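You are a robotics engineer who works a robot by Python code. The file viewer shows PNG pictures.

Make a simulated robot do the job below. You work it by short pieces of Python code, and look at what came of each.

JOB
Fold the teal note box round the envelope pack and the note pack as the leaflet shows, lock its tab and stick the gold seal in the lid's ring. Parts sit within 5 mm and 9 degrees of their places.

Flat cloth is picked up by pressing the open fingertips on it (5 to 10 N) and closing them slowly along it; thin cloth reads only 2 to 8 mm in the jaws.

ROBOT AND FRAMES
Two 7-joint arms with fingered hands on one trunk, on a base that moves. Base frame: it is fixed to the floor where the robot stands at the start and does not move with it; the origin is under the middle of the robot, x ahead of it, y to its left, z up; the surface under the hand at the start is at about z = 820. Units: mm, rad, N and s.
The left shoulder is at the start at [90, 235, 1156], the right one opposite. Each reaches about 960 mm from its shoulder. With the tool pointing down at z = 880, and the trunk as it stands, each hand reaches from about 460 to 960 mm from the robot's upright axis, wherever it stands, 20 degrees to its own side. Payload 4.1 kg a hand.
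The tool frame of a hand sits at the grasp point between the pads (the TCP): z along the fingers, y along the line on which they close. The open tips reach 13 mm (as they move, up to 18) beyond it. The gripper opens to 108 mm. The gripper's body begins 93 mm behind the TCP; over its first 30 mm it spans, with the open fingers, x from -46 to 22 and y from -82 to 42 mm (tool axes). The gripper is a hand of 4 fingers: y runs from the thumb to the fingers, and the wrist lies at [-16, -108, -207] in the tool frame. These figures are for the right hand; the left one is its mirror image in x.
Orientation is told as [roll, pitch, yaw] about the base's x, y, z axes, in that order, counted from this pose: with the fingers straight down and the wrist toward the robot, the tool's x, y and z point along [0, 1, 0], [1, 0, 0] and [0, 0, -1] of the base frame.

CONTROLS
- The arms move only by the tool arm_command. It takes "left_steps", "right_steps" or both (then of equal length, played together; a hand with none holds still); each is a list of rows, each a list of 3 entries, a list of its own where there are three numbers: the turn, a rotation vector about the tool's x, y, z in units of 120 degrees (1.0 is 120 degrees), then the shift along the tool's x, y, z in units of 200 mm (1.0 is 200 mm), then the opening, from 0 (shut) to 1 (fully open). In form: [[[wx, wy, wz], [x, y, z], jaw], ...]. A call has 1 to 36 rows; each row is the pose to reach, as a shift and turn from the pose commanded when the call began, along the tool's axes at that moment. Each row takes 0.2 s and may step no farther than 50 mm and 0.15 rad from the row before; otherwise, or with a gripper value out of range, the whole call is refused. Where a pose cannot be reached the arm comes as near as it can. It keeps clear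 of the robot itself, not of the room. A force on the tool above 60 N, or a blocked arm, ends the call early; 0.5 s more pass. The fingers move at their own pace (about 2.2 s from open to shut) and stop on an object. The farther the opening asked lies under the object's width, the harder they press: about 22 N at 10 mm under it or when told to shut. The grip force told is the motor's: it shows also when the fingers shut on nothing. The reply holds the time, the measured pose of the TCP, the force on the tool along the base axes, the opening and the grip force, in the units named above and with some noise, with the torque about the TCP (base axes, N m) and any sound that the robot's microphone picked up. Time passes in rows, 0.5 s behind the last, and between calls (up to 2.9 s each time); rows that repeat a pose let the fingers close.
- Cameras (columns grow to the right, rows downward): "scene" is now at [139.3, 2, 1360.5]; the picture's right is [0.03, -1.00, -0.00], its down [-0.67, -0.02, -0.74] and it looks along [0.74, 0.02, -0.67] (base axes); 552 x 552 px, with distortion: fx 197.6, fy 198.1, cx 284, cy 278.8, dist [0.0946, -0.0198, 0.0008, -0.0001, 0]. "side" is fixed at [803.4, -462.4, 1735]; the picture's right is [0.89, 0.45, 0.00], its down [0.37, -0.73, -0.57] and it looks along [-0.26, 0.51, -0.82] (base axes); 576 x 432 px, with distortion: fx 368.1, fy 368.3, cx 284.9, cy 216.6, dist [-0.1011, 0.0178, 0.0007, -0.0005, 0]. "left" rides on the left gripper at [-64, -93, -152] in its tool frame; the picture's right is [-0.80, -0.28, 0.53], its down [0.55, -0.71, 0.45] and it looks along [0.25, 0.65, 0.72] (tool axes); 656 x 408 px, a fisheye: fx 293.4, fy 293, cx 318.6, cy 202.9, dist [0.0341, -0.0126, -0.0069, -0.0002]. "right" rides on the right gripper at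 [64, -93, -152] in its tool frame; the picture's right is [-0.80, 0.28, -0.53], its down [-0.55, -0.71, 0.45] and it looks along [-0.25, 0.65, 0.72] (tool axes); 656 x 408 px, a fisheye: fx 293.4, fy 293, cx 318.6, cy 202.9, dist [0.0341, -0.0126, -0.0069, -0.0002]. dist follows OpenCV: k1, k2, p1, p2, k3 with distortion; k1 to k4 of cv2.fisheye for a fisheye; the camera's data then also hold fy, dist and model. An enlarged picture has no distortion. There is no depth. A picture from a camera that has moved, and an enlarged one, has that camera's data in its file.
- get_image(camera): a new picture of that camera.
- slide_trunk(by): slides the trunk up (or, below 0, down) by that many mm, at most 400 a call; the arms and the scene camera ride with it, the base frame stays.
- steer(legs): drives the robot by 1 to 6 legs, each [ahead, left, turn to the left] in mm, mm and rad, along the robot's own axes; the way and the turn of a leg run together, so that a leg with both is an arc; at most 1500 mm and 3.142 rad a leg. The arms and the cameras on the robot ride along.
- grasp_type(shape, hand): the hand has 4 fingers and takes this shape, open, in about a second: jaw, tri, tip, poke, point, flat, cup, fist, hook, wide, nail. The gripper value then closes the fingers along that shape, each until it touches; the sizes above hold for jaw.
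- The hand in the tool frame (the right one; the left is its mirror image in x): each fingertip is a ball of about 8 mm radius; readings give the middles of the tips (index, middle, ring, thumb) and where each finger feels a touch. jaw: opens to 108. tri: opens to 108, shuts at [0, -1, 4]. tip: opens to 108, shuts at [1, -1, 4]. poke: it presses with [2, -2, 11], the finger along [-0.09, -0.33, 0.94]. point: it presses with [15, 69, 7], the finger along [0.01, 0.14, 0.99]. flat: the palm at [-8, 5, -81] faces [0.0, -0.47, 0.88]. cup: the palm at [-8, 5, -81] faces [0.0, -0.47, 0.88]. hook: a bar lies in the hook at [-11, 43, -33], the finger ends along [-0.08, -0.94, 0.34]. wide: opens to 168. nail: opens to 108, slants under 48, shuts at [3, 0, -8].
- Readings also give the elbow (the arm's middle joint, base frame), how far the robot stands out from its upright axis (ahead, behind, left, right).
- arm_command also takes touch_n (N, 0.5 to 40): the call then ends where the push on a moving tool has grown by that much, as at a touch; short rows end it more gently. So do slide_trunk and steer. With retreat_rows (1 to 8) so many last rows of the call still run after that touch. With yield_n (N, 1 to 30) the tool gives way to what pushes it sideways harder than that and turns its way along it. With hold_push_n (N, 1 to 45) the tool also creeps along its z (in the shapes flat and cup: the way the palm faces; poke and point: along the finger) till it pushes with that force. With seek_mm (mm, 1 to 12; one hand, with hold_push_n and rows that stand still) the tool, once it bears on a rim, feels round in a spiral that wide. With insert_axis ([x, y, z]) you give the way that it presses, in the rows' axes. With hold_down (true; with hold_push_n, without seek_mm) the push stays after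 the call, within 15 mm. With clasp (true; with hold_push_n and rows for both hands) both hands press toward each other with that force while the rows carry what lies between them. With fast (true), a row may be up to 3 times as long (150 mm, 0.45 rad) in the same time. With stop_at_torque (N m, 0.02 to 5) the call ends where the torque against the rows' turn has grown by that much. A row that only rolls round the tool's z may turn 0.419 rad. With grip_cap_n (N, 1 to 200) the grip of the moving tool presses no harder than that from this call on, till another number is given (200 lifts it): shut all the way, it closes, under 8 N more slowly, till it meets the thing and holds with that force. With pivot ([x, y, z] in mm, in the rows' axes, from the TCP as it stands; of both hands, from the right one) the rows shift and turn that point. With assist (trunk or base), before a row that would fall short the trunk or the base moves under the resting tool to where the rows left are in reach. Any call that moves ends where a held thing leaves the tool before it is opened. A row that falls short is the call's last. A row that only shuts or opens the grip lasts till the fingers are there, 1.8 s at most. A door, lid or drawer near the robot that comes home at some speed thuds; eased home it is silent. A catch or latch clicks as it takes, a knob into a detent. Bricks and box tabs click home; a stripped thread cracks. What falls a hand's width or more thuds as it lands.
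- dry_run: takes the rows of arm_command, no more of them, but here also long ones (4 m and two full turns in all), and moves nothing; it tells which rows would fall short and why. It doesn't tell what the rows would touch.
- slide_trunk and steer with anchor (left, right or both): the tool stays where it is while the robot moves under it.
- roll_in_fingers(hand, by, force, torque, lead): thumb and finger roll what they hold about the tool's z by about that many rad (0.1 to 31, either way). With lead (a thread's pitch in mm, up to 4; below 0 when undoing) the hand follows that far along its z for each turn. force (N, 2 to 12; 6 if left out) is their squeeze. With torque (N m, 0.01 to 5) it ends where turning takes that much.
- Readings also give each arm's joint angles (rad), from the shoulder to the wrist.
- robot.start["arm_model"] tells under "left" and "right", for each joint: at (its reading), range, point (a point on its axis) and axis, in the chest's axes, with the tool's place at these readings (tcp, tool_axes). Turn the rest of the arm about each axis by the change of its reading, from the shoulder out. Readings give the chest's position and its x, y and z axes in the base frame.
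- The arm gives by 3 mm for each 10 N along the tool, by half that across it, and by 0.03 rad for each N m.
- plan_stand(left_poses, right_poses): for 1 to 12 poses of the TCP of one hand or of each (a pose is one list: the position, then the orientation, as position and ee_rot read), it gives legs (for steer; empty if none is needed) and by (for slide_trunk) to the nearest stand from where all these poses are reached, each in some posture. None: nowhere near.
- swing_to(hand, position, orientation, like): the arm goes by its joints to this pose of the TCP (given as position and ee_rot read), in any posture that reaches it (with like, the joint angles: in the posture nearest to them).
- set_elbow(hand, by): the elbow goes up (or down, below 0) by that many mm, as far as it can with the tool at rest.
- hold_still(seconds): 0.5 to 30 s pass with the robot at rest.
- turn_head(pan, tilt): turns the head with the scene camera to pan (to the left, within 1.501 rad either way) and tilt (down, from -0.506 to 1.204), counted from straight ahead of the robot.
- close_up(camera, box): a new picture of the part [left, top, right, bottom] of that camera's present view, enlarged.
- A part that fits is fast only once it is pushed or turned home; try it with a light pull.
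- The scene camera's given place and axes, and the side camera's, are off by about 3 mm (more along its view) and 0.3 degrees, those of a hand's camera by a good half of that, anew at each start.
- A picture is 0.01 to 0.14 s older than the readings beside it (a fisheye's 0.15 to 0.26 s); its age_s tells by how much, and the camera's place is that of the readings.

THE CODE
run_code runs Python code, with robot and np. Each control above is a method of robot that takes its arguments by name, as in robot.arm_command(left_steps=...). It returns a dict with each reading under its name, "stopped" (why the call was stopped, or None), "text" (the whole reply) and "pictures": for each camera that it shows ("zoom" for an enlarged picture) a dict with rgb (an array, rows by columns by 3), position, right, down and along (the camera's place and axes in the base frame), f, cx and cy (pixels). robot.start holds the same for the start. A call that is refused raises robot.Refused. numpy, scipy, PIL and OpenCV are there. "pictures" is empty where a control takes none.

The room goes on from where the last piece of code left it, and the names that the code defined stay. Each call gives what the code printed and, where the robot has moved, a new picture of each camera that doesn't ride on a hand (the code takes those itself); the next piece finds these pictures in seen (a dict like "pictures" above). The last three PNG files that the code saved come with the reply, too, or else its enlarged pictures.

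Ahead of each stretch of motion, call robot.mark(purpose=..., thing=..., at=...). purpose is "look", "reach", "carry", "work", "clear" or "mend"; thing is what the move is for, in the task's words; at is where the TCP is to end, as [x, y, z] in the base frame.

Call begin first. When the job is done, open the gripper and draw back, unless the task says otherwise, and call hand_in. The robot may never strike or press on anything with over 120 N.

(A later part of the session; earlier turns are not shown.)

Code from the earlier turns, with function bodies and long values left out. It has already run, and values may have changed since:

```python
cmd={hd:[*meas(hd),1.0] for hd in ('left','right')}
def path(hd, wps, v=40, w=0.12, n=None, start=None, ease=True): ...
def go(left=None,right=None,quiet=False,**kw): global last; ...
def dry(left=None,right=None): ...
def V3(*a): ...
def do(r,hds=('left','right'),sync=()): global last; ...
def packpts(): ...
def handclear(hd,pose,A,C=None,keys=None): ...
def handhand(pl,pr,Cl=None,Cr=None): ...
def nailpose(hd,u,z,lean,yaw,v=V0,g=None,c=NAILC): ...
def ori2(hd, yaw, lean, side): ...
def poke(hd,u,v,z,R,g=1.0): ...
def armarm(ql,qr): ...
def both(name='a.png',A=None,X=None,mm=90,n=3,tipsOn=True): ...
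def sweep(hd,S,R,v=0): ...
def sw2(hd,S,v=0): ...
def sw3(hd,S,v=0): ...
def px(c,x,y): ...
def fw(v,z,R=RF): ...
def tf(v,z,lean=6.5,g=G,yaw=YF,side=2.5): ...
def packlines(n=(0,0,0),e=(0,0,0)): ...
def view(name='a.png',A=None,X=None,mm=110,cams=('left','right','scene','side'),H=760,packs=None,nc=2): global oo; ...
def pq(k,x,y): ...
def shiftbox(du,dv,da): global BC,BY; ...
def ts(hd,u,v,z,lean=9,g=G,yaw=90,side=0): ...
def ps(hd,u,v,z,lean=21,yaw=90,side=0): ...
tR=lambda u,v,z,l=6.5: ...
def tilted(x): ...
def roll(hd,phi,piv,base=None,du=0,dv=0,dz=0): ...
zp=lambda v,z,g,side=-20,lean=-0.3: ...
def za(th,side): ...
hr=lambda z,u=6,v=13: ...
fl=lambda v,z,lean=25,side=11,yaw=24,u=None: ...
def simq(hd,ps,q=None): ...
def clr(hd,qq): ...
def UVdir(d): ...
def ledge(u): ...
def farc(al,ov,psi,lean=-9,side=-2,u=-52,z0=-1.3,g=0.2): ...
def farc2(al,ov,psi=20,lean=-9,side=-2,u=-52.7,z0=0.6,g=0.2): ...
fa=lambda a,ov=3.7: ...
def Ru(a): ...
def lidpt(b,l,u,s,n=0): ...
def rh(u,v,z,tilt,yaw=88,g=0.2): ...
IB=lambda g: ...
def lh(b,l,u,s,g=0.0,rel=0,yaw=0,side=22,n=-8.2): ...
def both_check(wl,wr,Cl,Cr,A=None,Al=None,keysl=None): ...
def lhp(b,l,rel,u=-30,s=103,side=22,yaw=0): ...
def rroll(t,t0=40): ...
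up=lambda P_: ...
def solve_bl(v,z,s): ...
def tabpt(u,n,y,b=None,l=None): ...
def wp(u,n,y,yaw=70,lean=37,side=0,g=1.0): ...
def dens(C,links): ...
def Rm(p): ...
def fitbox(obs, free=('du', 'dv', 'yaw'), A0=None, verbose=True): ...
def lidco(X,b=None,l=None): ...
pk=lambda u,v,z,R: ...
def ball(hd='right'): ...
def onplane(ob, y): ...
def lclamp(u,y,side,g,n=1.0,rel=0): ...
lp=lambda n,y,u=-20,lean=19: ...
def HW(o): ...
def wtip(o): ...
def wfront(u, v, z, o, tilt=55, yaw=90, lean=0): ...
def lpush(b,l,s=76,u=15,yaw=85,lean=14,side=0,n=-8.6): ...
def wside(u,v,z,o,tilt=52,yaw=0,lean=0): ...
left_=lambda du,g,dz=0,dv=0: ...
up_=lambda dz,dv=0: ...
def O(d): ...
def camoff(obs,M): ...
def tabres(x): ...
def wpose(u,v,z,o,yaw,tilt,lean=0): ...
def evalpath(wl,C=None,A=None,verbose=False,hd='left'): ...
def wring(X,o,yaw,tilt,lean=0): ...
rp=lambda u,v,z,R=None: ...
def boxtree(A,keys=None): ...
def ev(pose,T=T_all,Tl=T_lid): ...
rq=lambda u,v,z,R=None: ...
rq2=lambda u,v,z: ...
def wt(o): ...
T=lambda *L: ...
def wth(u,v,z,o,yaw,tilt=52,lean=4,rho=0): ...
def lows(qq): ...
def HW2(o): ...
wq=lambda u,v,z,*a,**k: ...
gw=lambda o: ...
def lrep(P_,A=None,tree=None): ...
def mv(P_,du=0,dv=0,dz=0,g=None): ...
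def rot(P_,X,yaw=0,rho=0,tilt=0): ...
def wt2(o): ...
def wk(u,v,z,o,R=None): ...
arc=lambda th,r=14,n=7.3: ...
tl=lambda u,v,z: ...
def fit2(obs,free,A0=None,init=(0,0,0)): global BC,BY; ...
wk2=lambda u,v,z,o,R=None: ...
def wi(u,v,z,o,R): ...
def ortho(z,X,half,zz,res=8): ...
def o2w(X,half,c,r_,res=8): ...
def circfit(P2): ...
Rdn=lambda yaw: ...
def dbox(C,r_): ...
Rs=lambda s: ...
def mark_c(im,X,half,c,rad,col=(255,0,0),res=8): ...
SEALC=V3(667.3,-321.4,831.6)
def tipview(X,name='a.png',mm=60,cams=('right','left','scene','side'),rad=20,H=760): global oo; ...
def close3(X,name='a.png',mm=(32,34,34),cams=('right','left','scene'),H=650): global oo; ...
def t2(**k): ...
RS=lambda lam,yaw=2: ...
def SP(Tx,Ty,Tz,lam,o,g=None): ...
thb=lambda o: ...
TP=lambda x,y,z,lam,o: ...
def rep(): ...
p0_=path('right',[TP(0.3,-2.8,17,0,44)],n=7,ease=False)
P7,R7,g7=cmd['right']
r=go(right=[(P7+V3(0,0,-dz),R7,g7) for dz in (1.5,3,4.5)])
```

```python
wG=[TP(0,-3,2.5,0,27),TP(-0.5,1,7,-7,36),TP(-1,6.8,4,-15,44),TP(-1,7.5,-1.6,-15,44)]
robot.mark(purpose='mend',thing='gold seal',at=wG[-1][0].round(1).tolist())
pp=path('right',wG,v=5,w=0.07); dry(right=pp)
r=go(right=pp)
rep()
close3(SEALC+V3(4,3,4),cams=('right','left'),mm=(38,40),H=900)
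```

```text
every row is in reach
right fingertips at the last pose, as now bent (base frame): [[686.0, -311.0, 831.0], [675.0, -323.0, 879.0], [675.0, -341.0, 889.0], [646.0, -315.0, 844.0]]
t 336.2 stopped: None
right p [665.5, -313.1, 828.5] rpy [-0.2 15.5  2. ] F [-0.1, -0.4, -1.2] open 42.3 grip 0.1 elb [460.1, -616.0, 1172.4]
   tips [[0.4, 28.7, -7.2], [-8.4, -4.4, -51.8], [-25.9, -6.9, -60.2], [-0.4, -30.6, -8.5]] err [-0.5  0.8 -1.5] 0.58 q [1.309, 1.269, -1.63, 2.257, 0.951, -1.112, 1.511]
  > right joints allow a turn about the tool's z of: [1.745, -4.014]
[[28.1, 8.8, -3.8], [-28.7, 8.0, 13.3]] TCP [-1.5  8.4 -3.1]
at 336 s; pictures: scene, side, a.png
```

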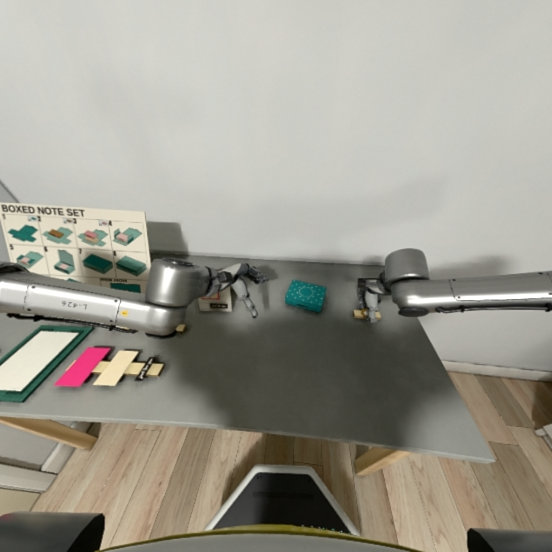

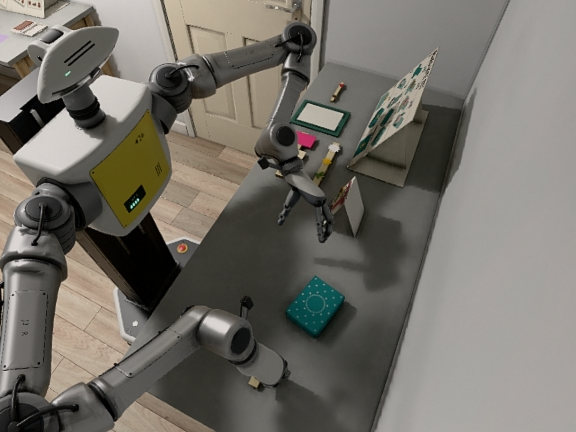

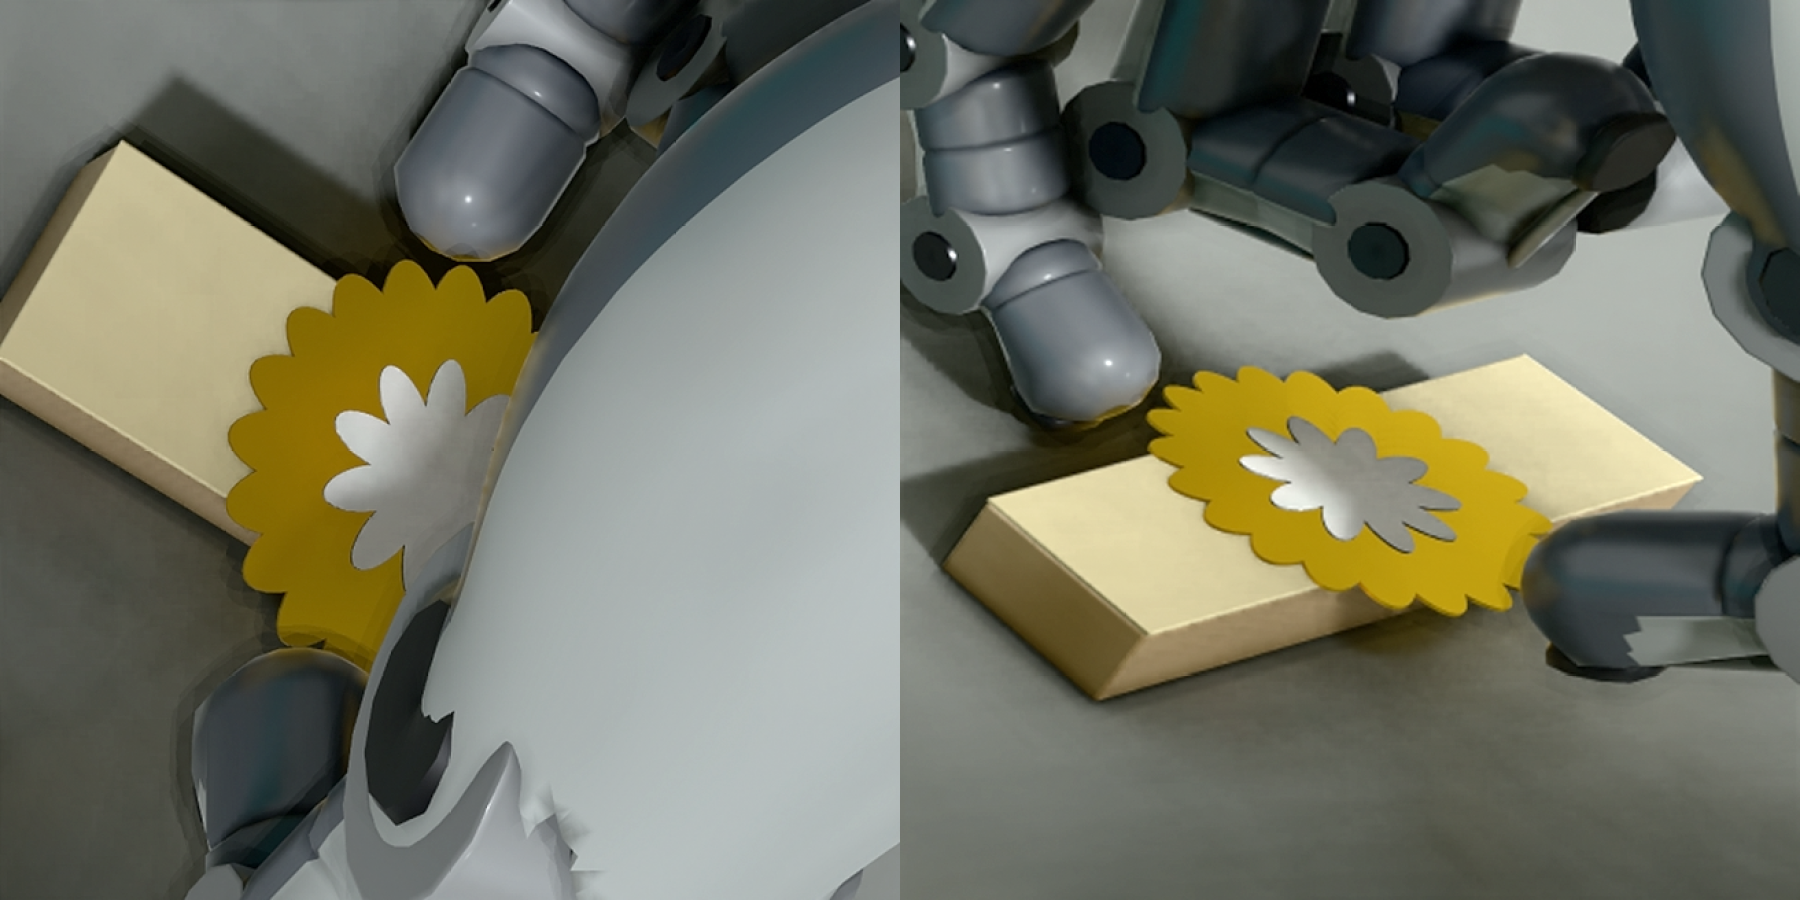

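```python
ERR=V3(-0.3,0.6,-1.0)
wH=[TP(-5.1,7.6,-2.6,-15,38),TP(-4.7,7.4,0.4,-15,32),TP(-3.8,7.2,3.9,-15,26)]
robot.mark(purpose='reach',thing='gold seal',at=wH[-1][0].round(1).tolist())
r=go(right=path('right',wH,n=7,ease=False))
rep()
close3(SEALC+V3(4,3,4),cams=('right','left'),mm=(34,36),H=900)
```

```text
t 338.3 stopped: None
right p [662.2, -315.6, 836.2] rpy [-0.2 15.4  2. ] F [1.2, 1.1, 0.1] open 25.1 grip 0.0 elb [462.1, -618.0, 1176.5]
   tips [[2.1, 21.1, -7.3], [-8.4, -4.4, -51.8], [-26.9, -8.2, -60.3], [-0.6, -21.1, -8.7]] err [-1.4 -0.7 -0.3] 0.47 q [1.316, 1.281, -1.623, 2.272, 0.96, -1.121, 1.51]
  > right joints allow a turn about the tool's z of: [1.745, -4.014]
[[17.4, 8.1, 6.0], [-22.9, 5.4, 18.6]] TCP [-4.9  6.   4.6]
at 338 s; pictures: scene, side, a.png
```

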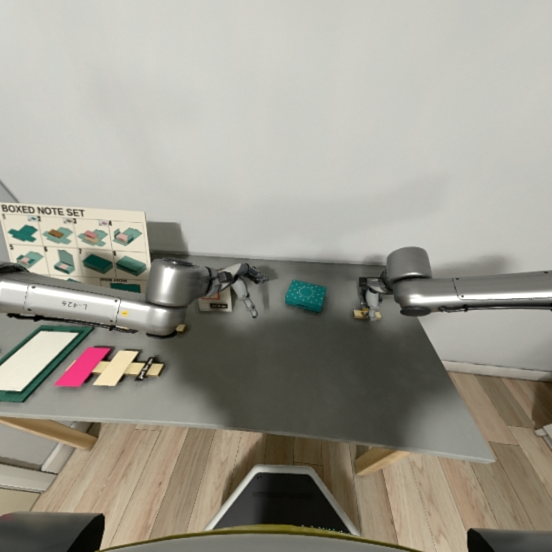

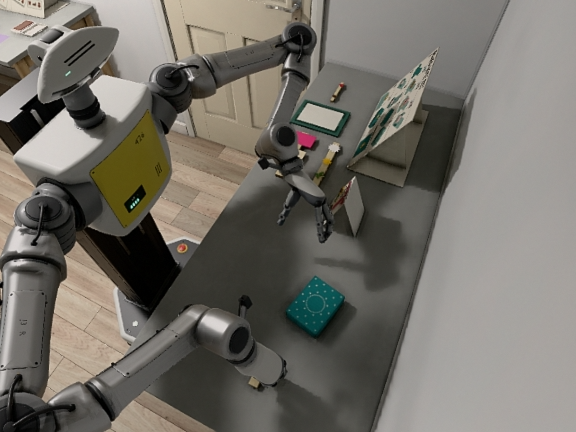

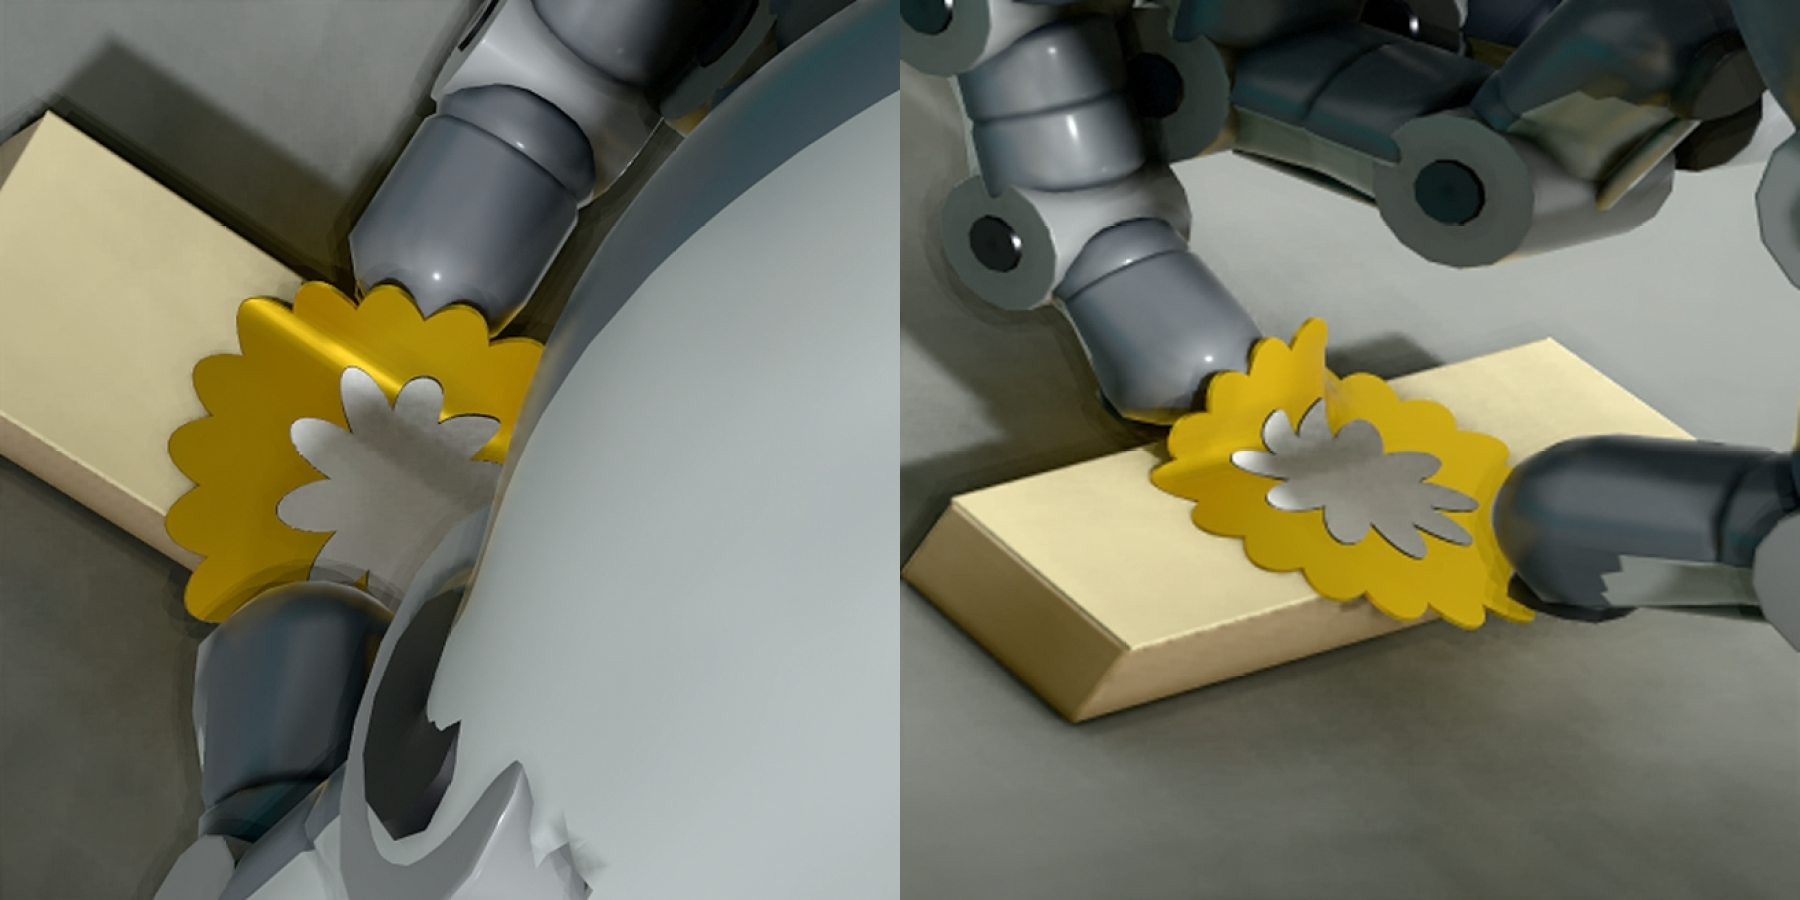

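```python
ERR=V3(-0.5,0,-0.6)
wI=[TP(-0.8,6.0,4.3,-15,16),TP(3.2,5.9,2.9,-13,6),TP(6.0,5.8,1.5,-12,0)]
robot.mark(purpose='reach',thing='gold seal',at=wI[-1][0].round(1).tolist())
pp=path('right',wI,n=7,ease=False)
r=go(right=pp+[pp[-1]]*2,grip_cap_n=200)
rep()
close3(SEALC+V3(4,3,4),cams=('right','left'),mm=(30,32),H=900)
```

```text
t 340.6 stopped: None
right p [672.9, -315.0, 832.9] rpy [ 0.  12.6  2.1] F [-0.5, -1.0, 1.6] open 1.6 grip 22.2 elb [457.8, -621.8, 1167.7]
   tips [[2.5, 7.2, -8.8], [-9.0, -4.7, -54.9], [-27.1, -7.0, -63.1], [2.9, -5.3, -9.8]] err [-0.7  0.4 -0.8] 0.61 q [1.292, 1.279, -1.62, 2.262, 0.887, -1.107, 1.531]
  > left_mean force: [-0.03, 0.13, 0.29]
  > right_mean force: [0.42, 0.3, 0.6]
  > right_touch: [[0.5, 2.3, -5.8], -, -, [0.1, 1.4, -5.2]]
  > right joints allow a turn about the tool's z of: [1.745, -4.014]
[[14.8, 8.7, 8.3], [2.8, 9.1, 12.0]] TCP [5.8 6.2 1.3]
at 341 s; pictures: scene, side, a.png
```

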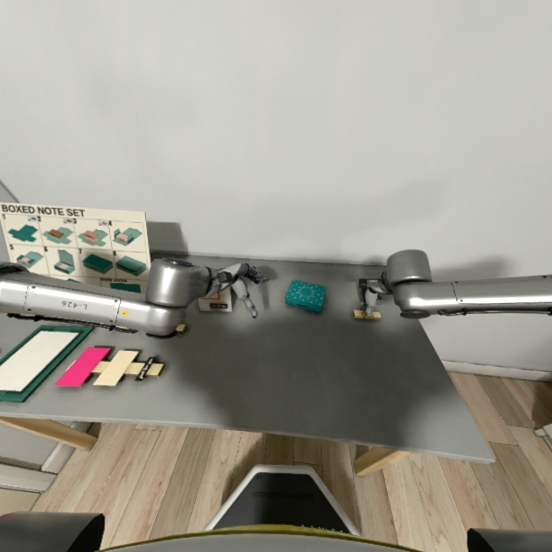

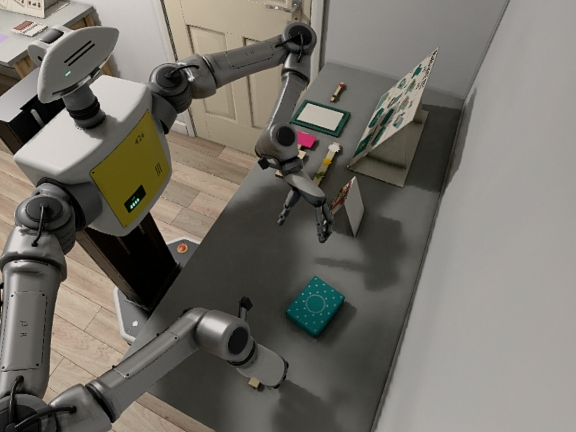

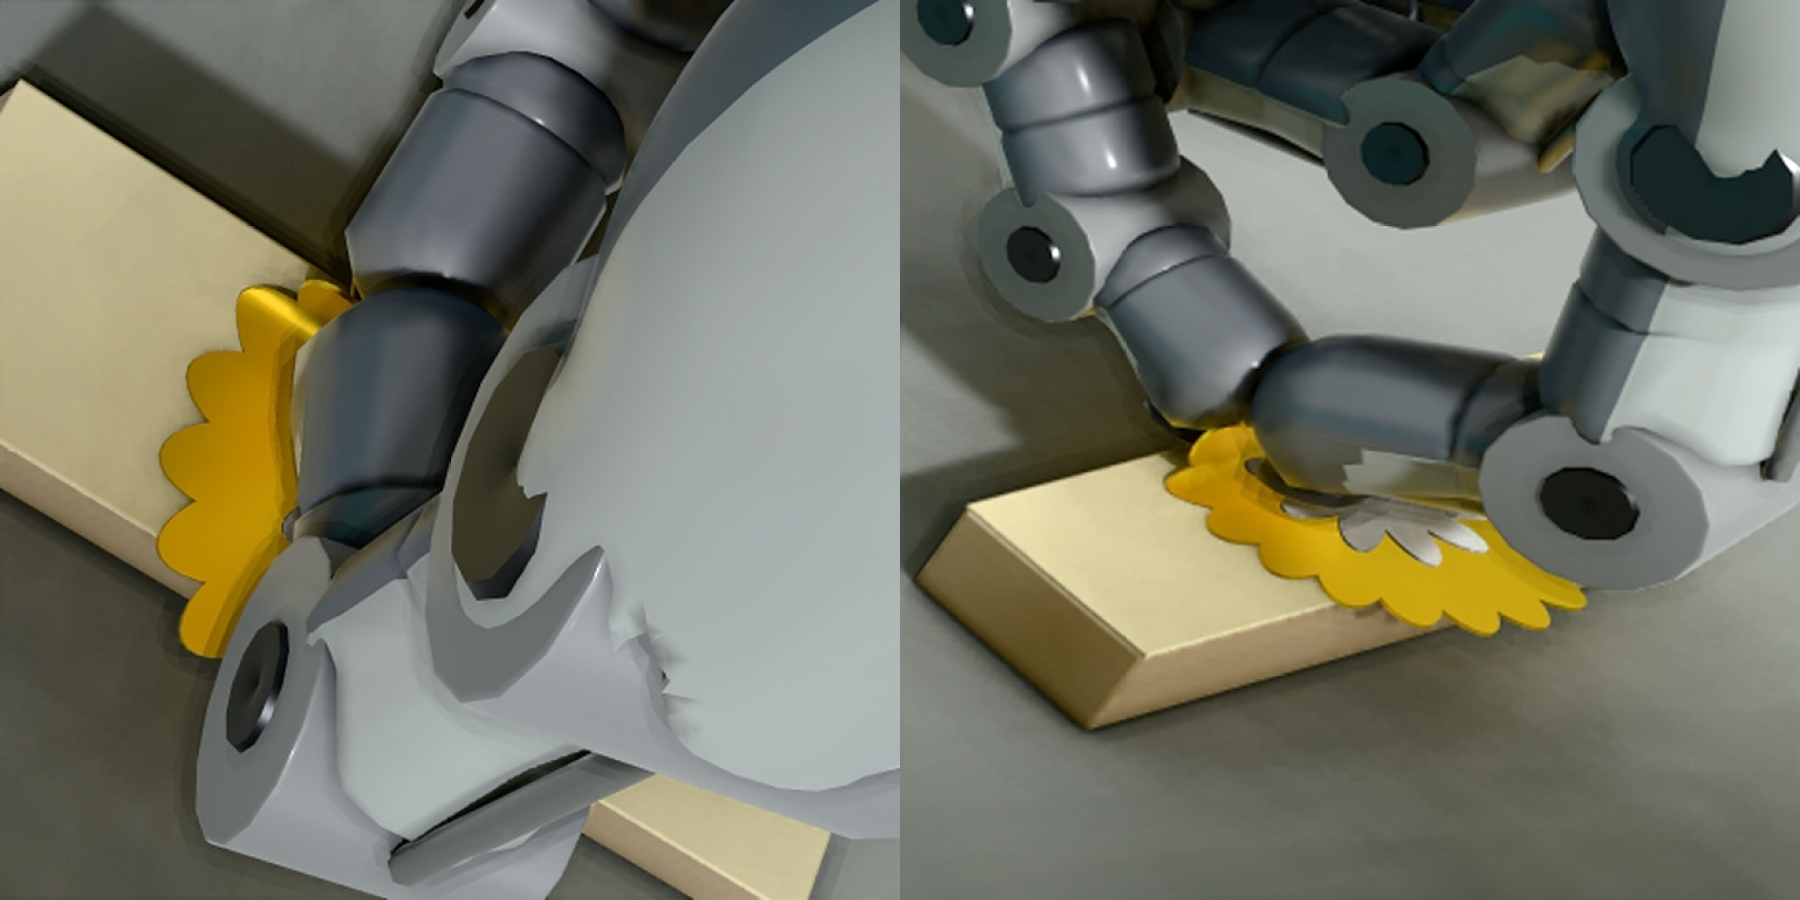

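```python
P8,R8,_=cmd['right']
robot.mark(purpose='work',thing='gold seal',at=(P8+V3(0,0,4)).round(1).tolist())
r=go(right=[(P8+V3(0,0,dz),R8,0) for dz in (1.3,2.6,4)]+[(P8+V3(0,0,4),R8,0)]*8)
rep()
close3(SEALC+V3(4,3,4),cams=('right','left'),mm=(30,32),H=900)
```

```text
t 343.3 stopped: None
right p [672.7, -314.9, 834.1] rpy [ 0.  12.6  2.1] F [1.3, 2.3, -7.0] open 0.1 grip 21.5 elb [458.8, -621.0, 1176.5]
   tips [[3.1, 5.7, -7.7], [-9.2, -3.8, -63.1], [-26.2, -5.4, -70.7], [2.6, -5.2, -8.9]] err [-0.9  0.5 -3.6] 0.61 q [1.304, 1.279, -1.639, 2.264, 0.883, -1.1, 1.539]
  > left_mean force: [0.24, 0.06, 0.01]
  > right_mean force: [0.76, 2.04, -7.39]
  > right_touch: [[0.5, 1.6, -5.0], -, -, [1.2, 0.9, -5.7]]
  > right joints allow a turn about the tool's z of: [1.745, -4.014]
[[12.9, 9.4, 8.8], [2.5, 8.9, 12.3]] TCP [5.6 6.3 2.5]
at 343 s; pictures: scene, side, a.png
```

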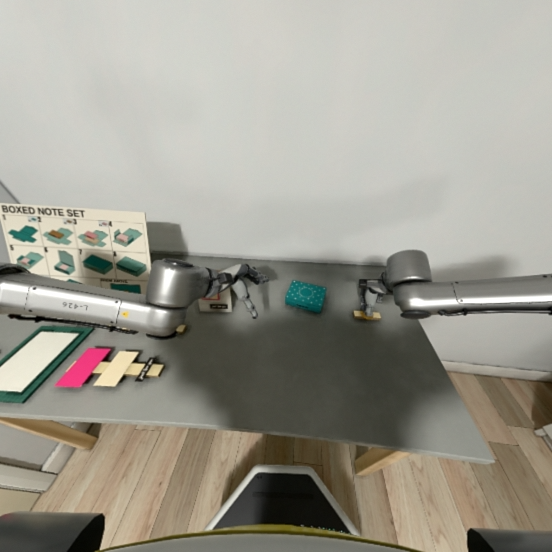

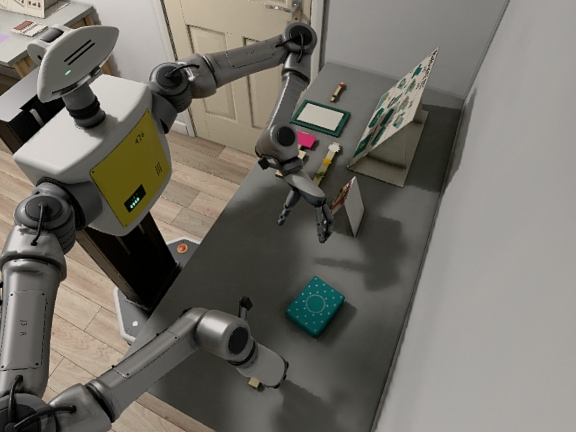

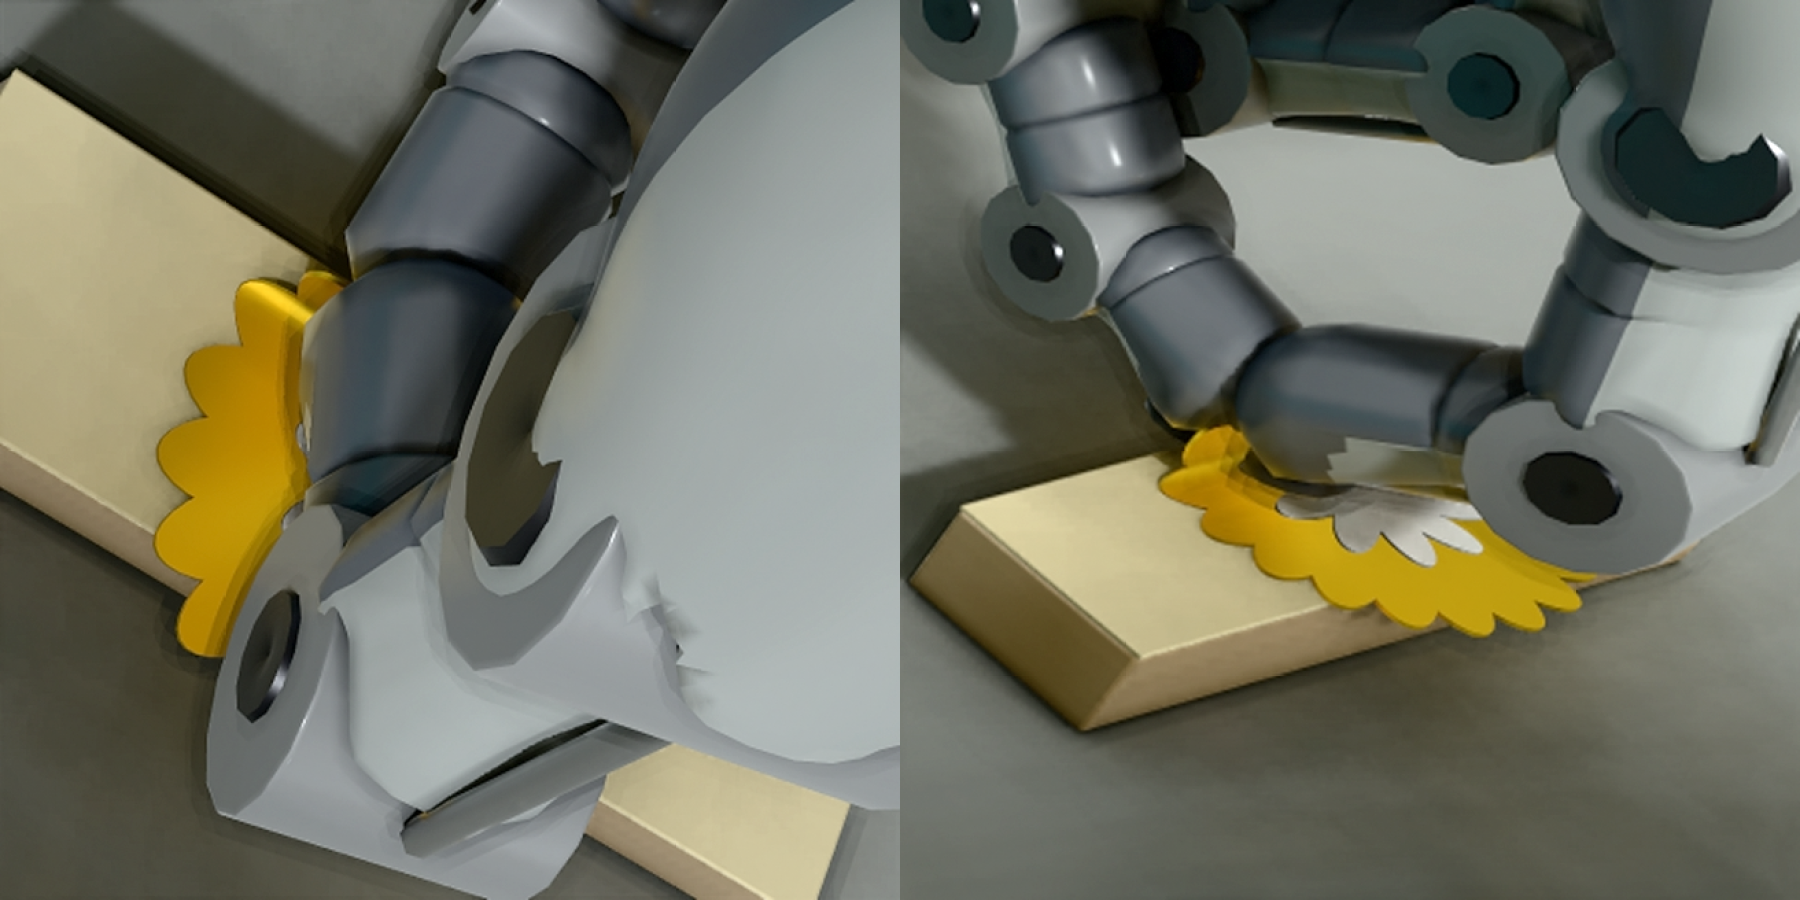

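```python
robot.mark(purpose='work',thing='gold seal',at=(P8+V3(0,0.5,8)).round(1).tolist())
r=go(right=[(P8+V3(0,0.5,dz),R8,0) for dz in (5.3,6.6,8)]+[(P8+V3(0,0.5,8),R8,0)]*2)
rep()
close3(SEALC+V3(4,3,4),cams=('right','left'),mm=(30,32),H=900)
```

```text
t 344.8 stopped: None
right p [672.7, -315.0, 837.2] rpy [ 0.1 12.8  2. ] F [-0.4, -0.9, -10.8] open 0.1 grip 22.3 elb [460.6, -619.7, 1178.1]
   tips [[3.6, 7.3, -8.4], [-9.2, -3.8, -63.1], [-26.2, -5.4, -70.7], [2.8, -3.9, -9.4]] err [-0.9 -0.1 -4.5] 0.78 q [1.309, 1.281, -1.635, 2.267, 0.89, -1.103, 1.538]
  > left_mean force: [0.0, -0.11, -0.31]
  > right_mean force: [0.39, -0.67, -11.8]
  > right_touch: [[0.9, 1.4, -5.6], -, -, [0.9, 1.8, -6.1]]
  > right joints allow a turn about the tool's z of: [1.745, -4.014]
[[14.6, 9.8, 12.2], [3.9, 9.0, 15.6]] TCP [5.6 6.2 5.6]
at 345 s; pictures: scene, side, a.png
```

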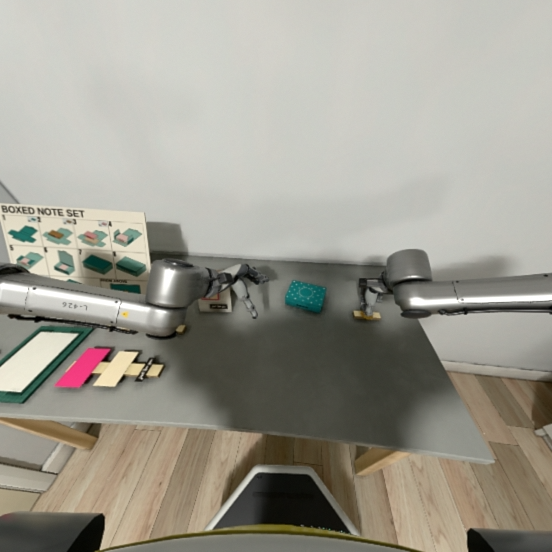

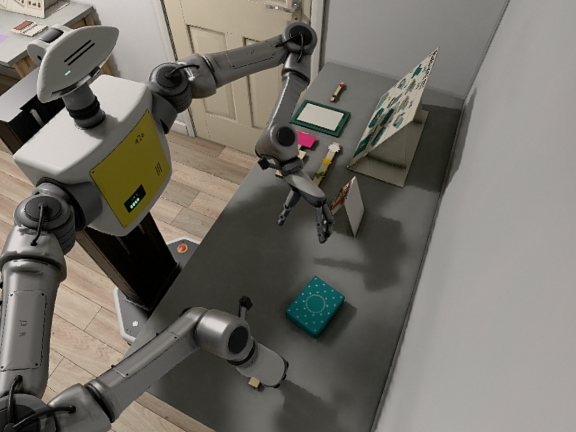

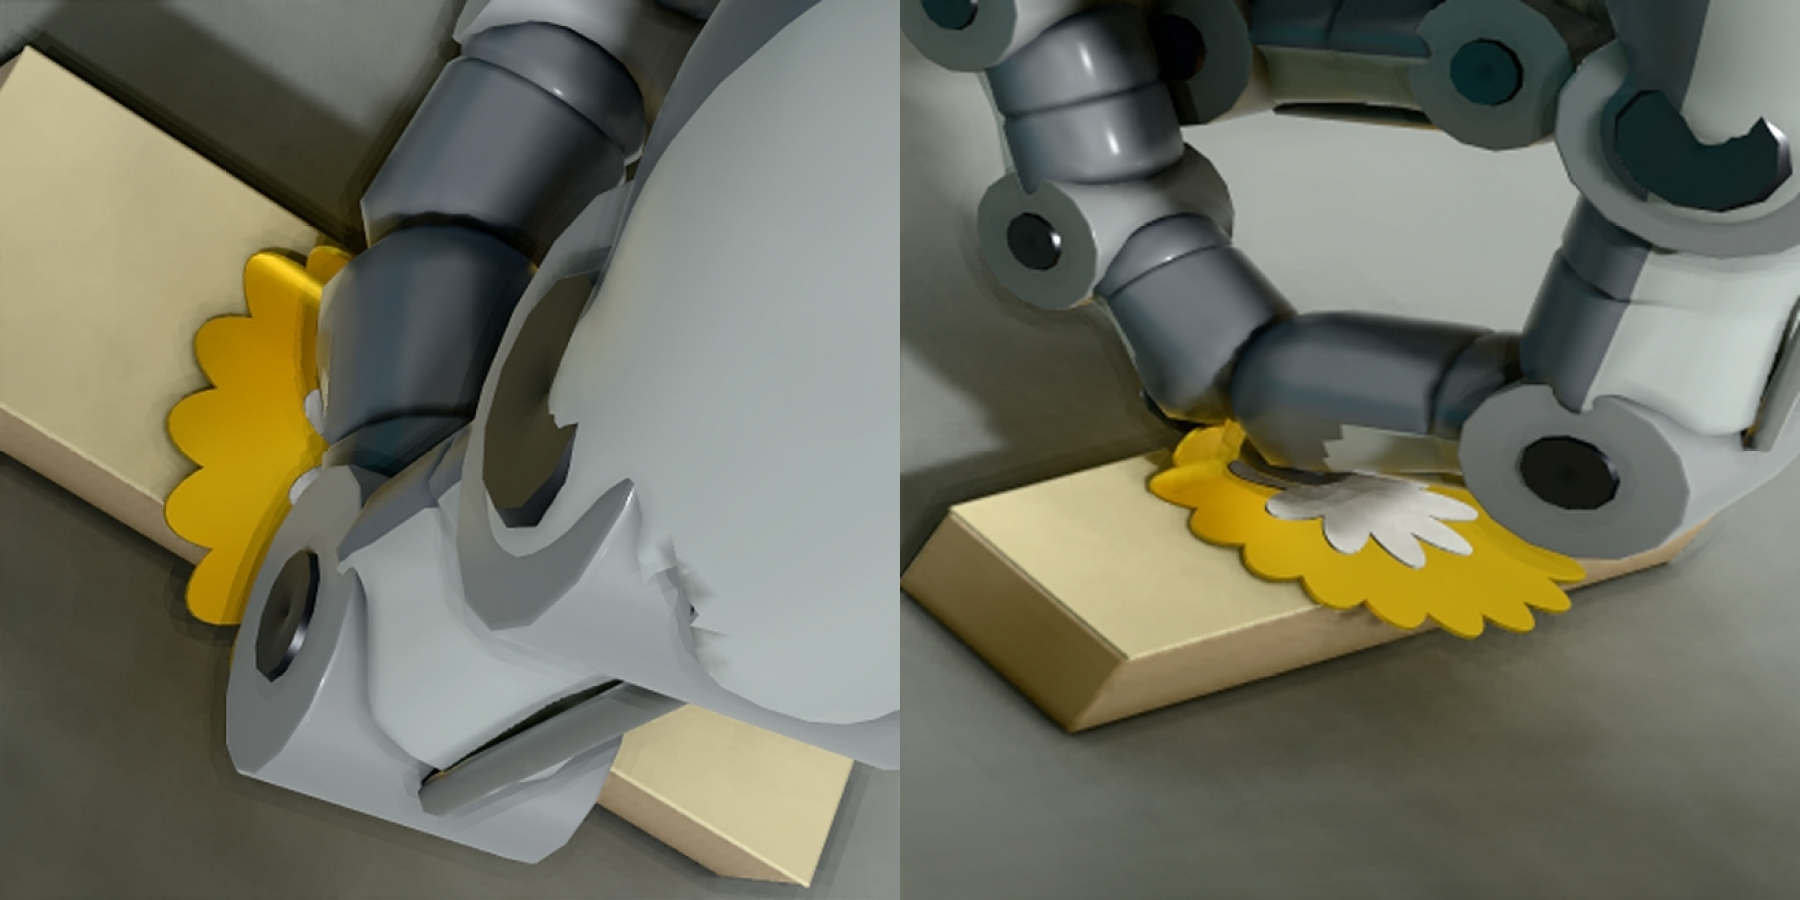

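```python
ERR=V3(0,0,-0.6)
robot.mark(purpose='mend',thing='gold seal',at=(SEALC+V3(0,-2,-3)).round(1).tolist())
r=go(right=[TP(5.8,5.9,5.5,-12,0),TP(5.5,5.8,5.5,-12,8)],quiet=True); print(r['stopped'])
wJ=[TP(3,3,7,-6,26),TP(0.3,-2,6,0,44),TP(0.3,-2,2,0,45),TP(0.3,-2,-3.0,0,45)]
r=go(right=path('right',wJ,v=3.5,w=0.06))
rep()
close3(SEALC+V3(0,0,3),cams=('right','left'),mm=(34,36),H=900)
```

```text
None
t 348.3 stopped: None
right p [667.8, -323.4, 828.7] rpy [0.1 0.7 2.1] F [-0.1, -0.2, -0.6] open 46.0 grip 0.1 elb [439.6, -641.9, 1151.0]
   tips [[1.2, 29.8, -7.9], [-9.8, -4.1, -50.8], [-27.8, -8.5, -60.1], [-1.8, -30.9, -8.3]] err [ 0.1 -0.  -0.5] 0.71 q [1.157, 1.325, -1.634, 2.351, 0.48, -1.124, 1.705]
  > right joints allow a turn about the tool's z of: [1.396, -1.047]
[[30.3, -0.8, 4.6], [-30.4, -3.9, 5.8]] TCP [ 0.4 -2.  -2.9]
at 348 s; pictures: scene, side, a.png
```

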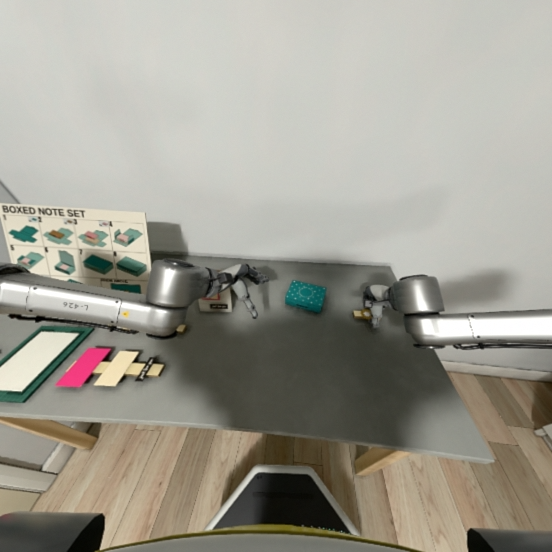

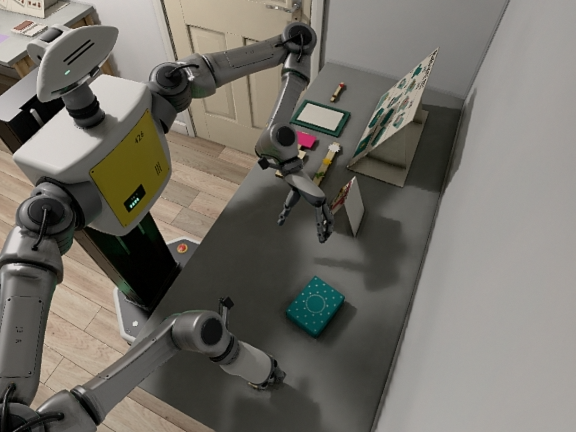

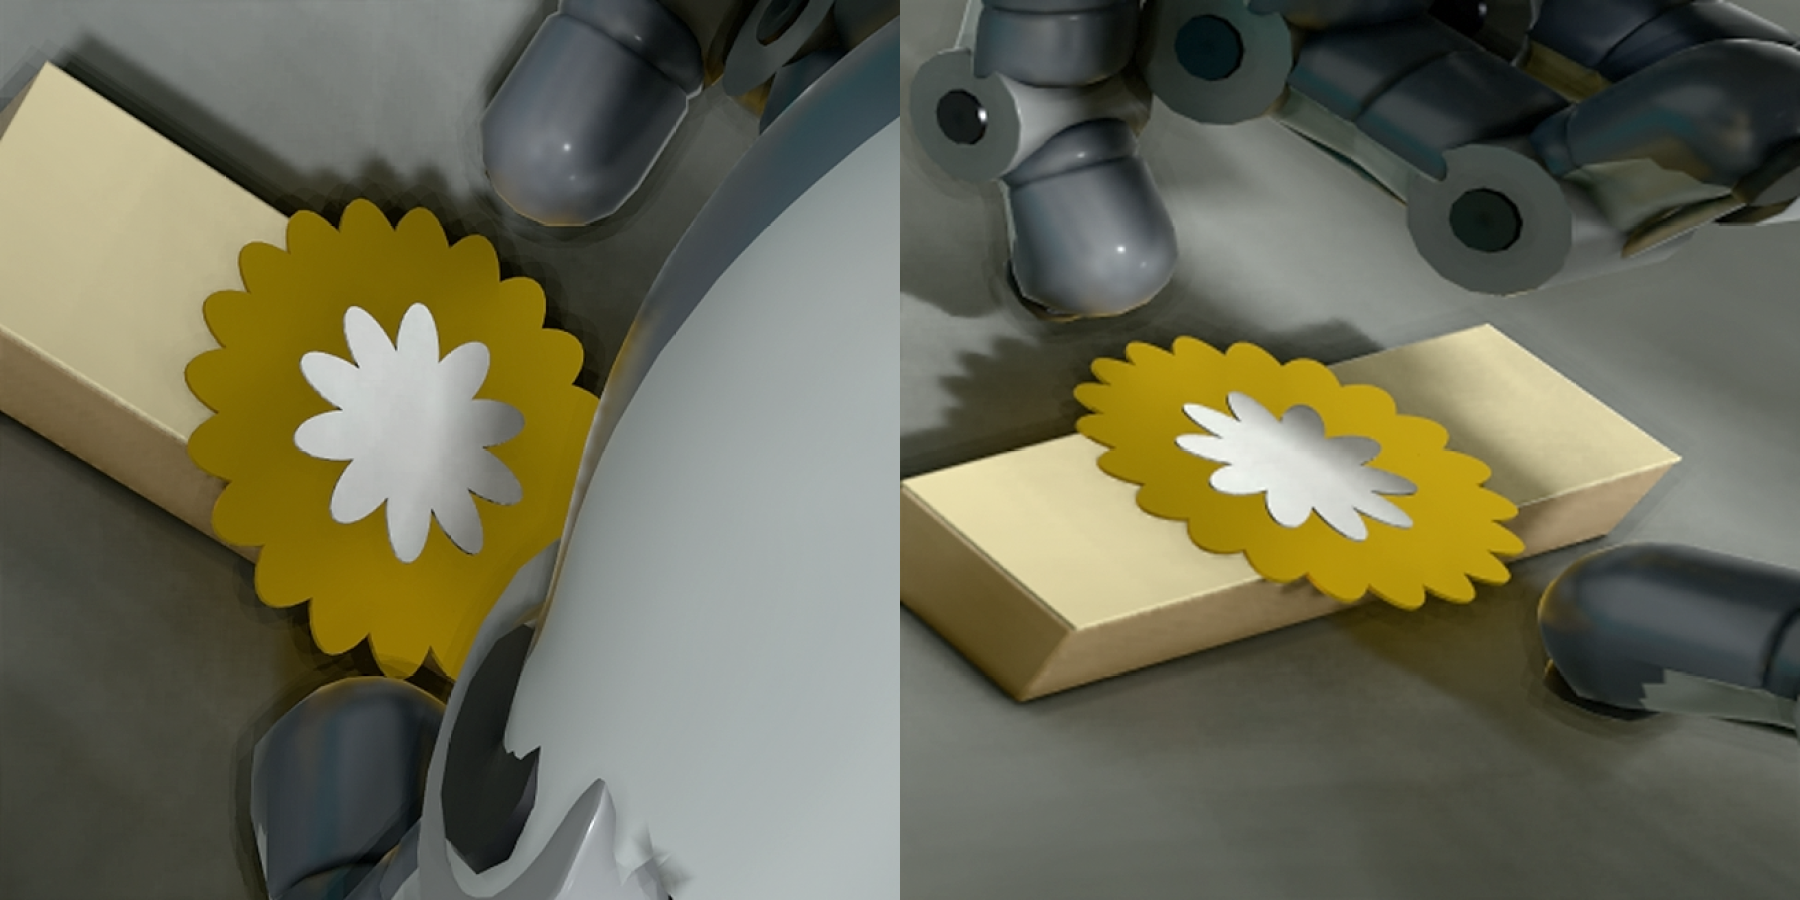

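```python
robot.mark(purpose='reach',thing='gold seal',at=(SEALC+V3(0,-1,-3.5)).round(1).tolist())
r=go(right=[TP(0.2,-1,-3.3,0,39),TP(0.1,-1,-3.6,0,33),TP(0,-1,-3.6,0,26)]+[TP(0,-1,-3.6,0,26)]*3,grip_cap_n=18)
rep()
close3(SEALC+V3(0,0,3),cams=('right','left'),mm=(34,36),H=900)
```

```text
t 350.6 stopped: None
right p [667.0, -320.7, 830.9] rpy [0.2 0.4 2.3] F [0.5, -1.3, 5.8] open 29.4 grip 8.6 elb [437.4, -643.0, 1148.5]
   tips [[0.4, 22.3, -8.8], [-9.6, -3.0, -63.8], [-26.7, -5.1, -71.8], [0.3, -23.3, -9.6]] err [-0.3  1.7  2.3] 0.52 q [1.159, 1.325, -1.63, 2.351, 0.482, -1.124, 1.703]
  > left_mean force: [-0.15, 0.07, -0.05]
  > right_mean force: [1.21, -1.15, 6.11]
  > right_touch: [[-0.9, 19.5, -2.1], -, -, [-1.5, -18.9, -2.1]]
  > right joints allow a turn about the tool's z of: [1.396, -1.047]
[[22.1, 1.2, 7.9], [-23.5, 0.9, 9.1]] TCP [-0.3  0.7 -0.7]
at 351 s; pictures: scene, side, a.png
```

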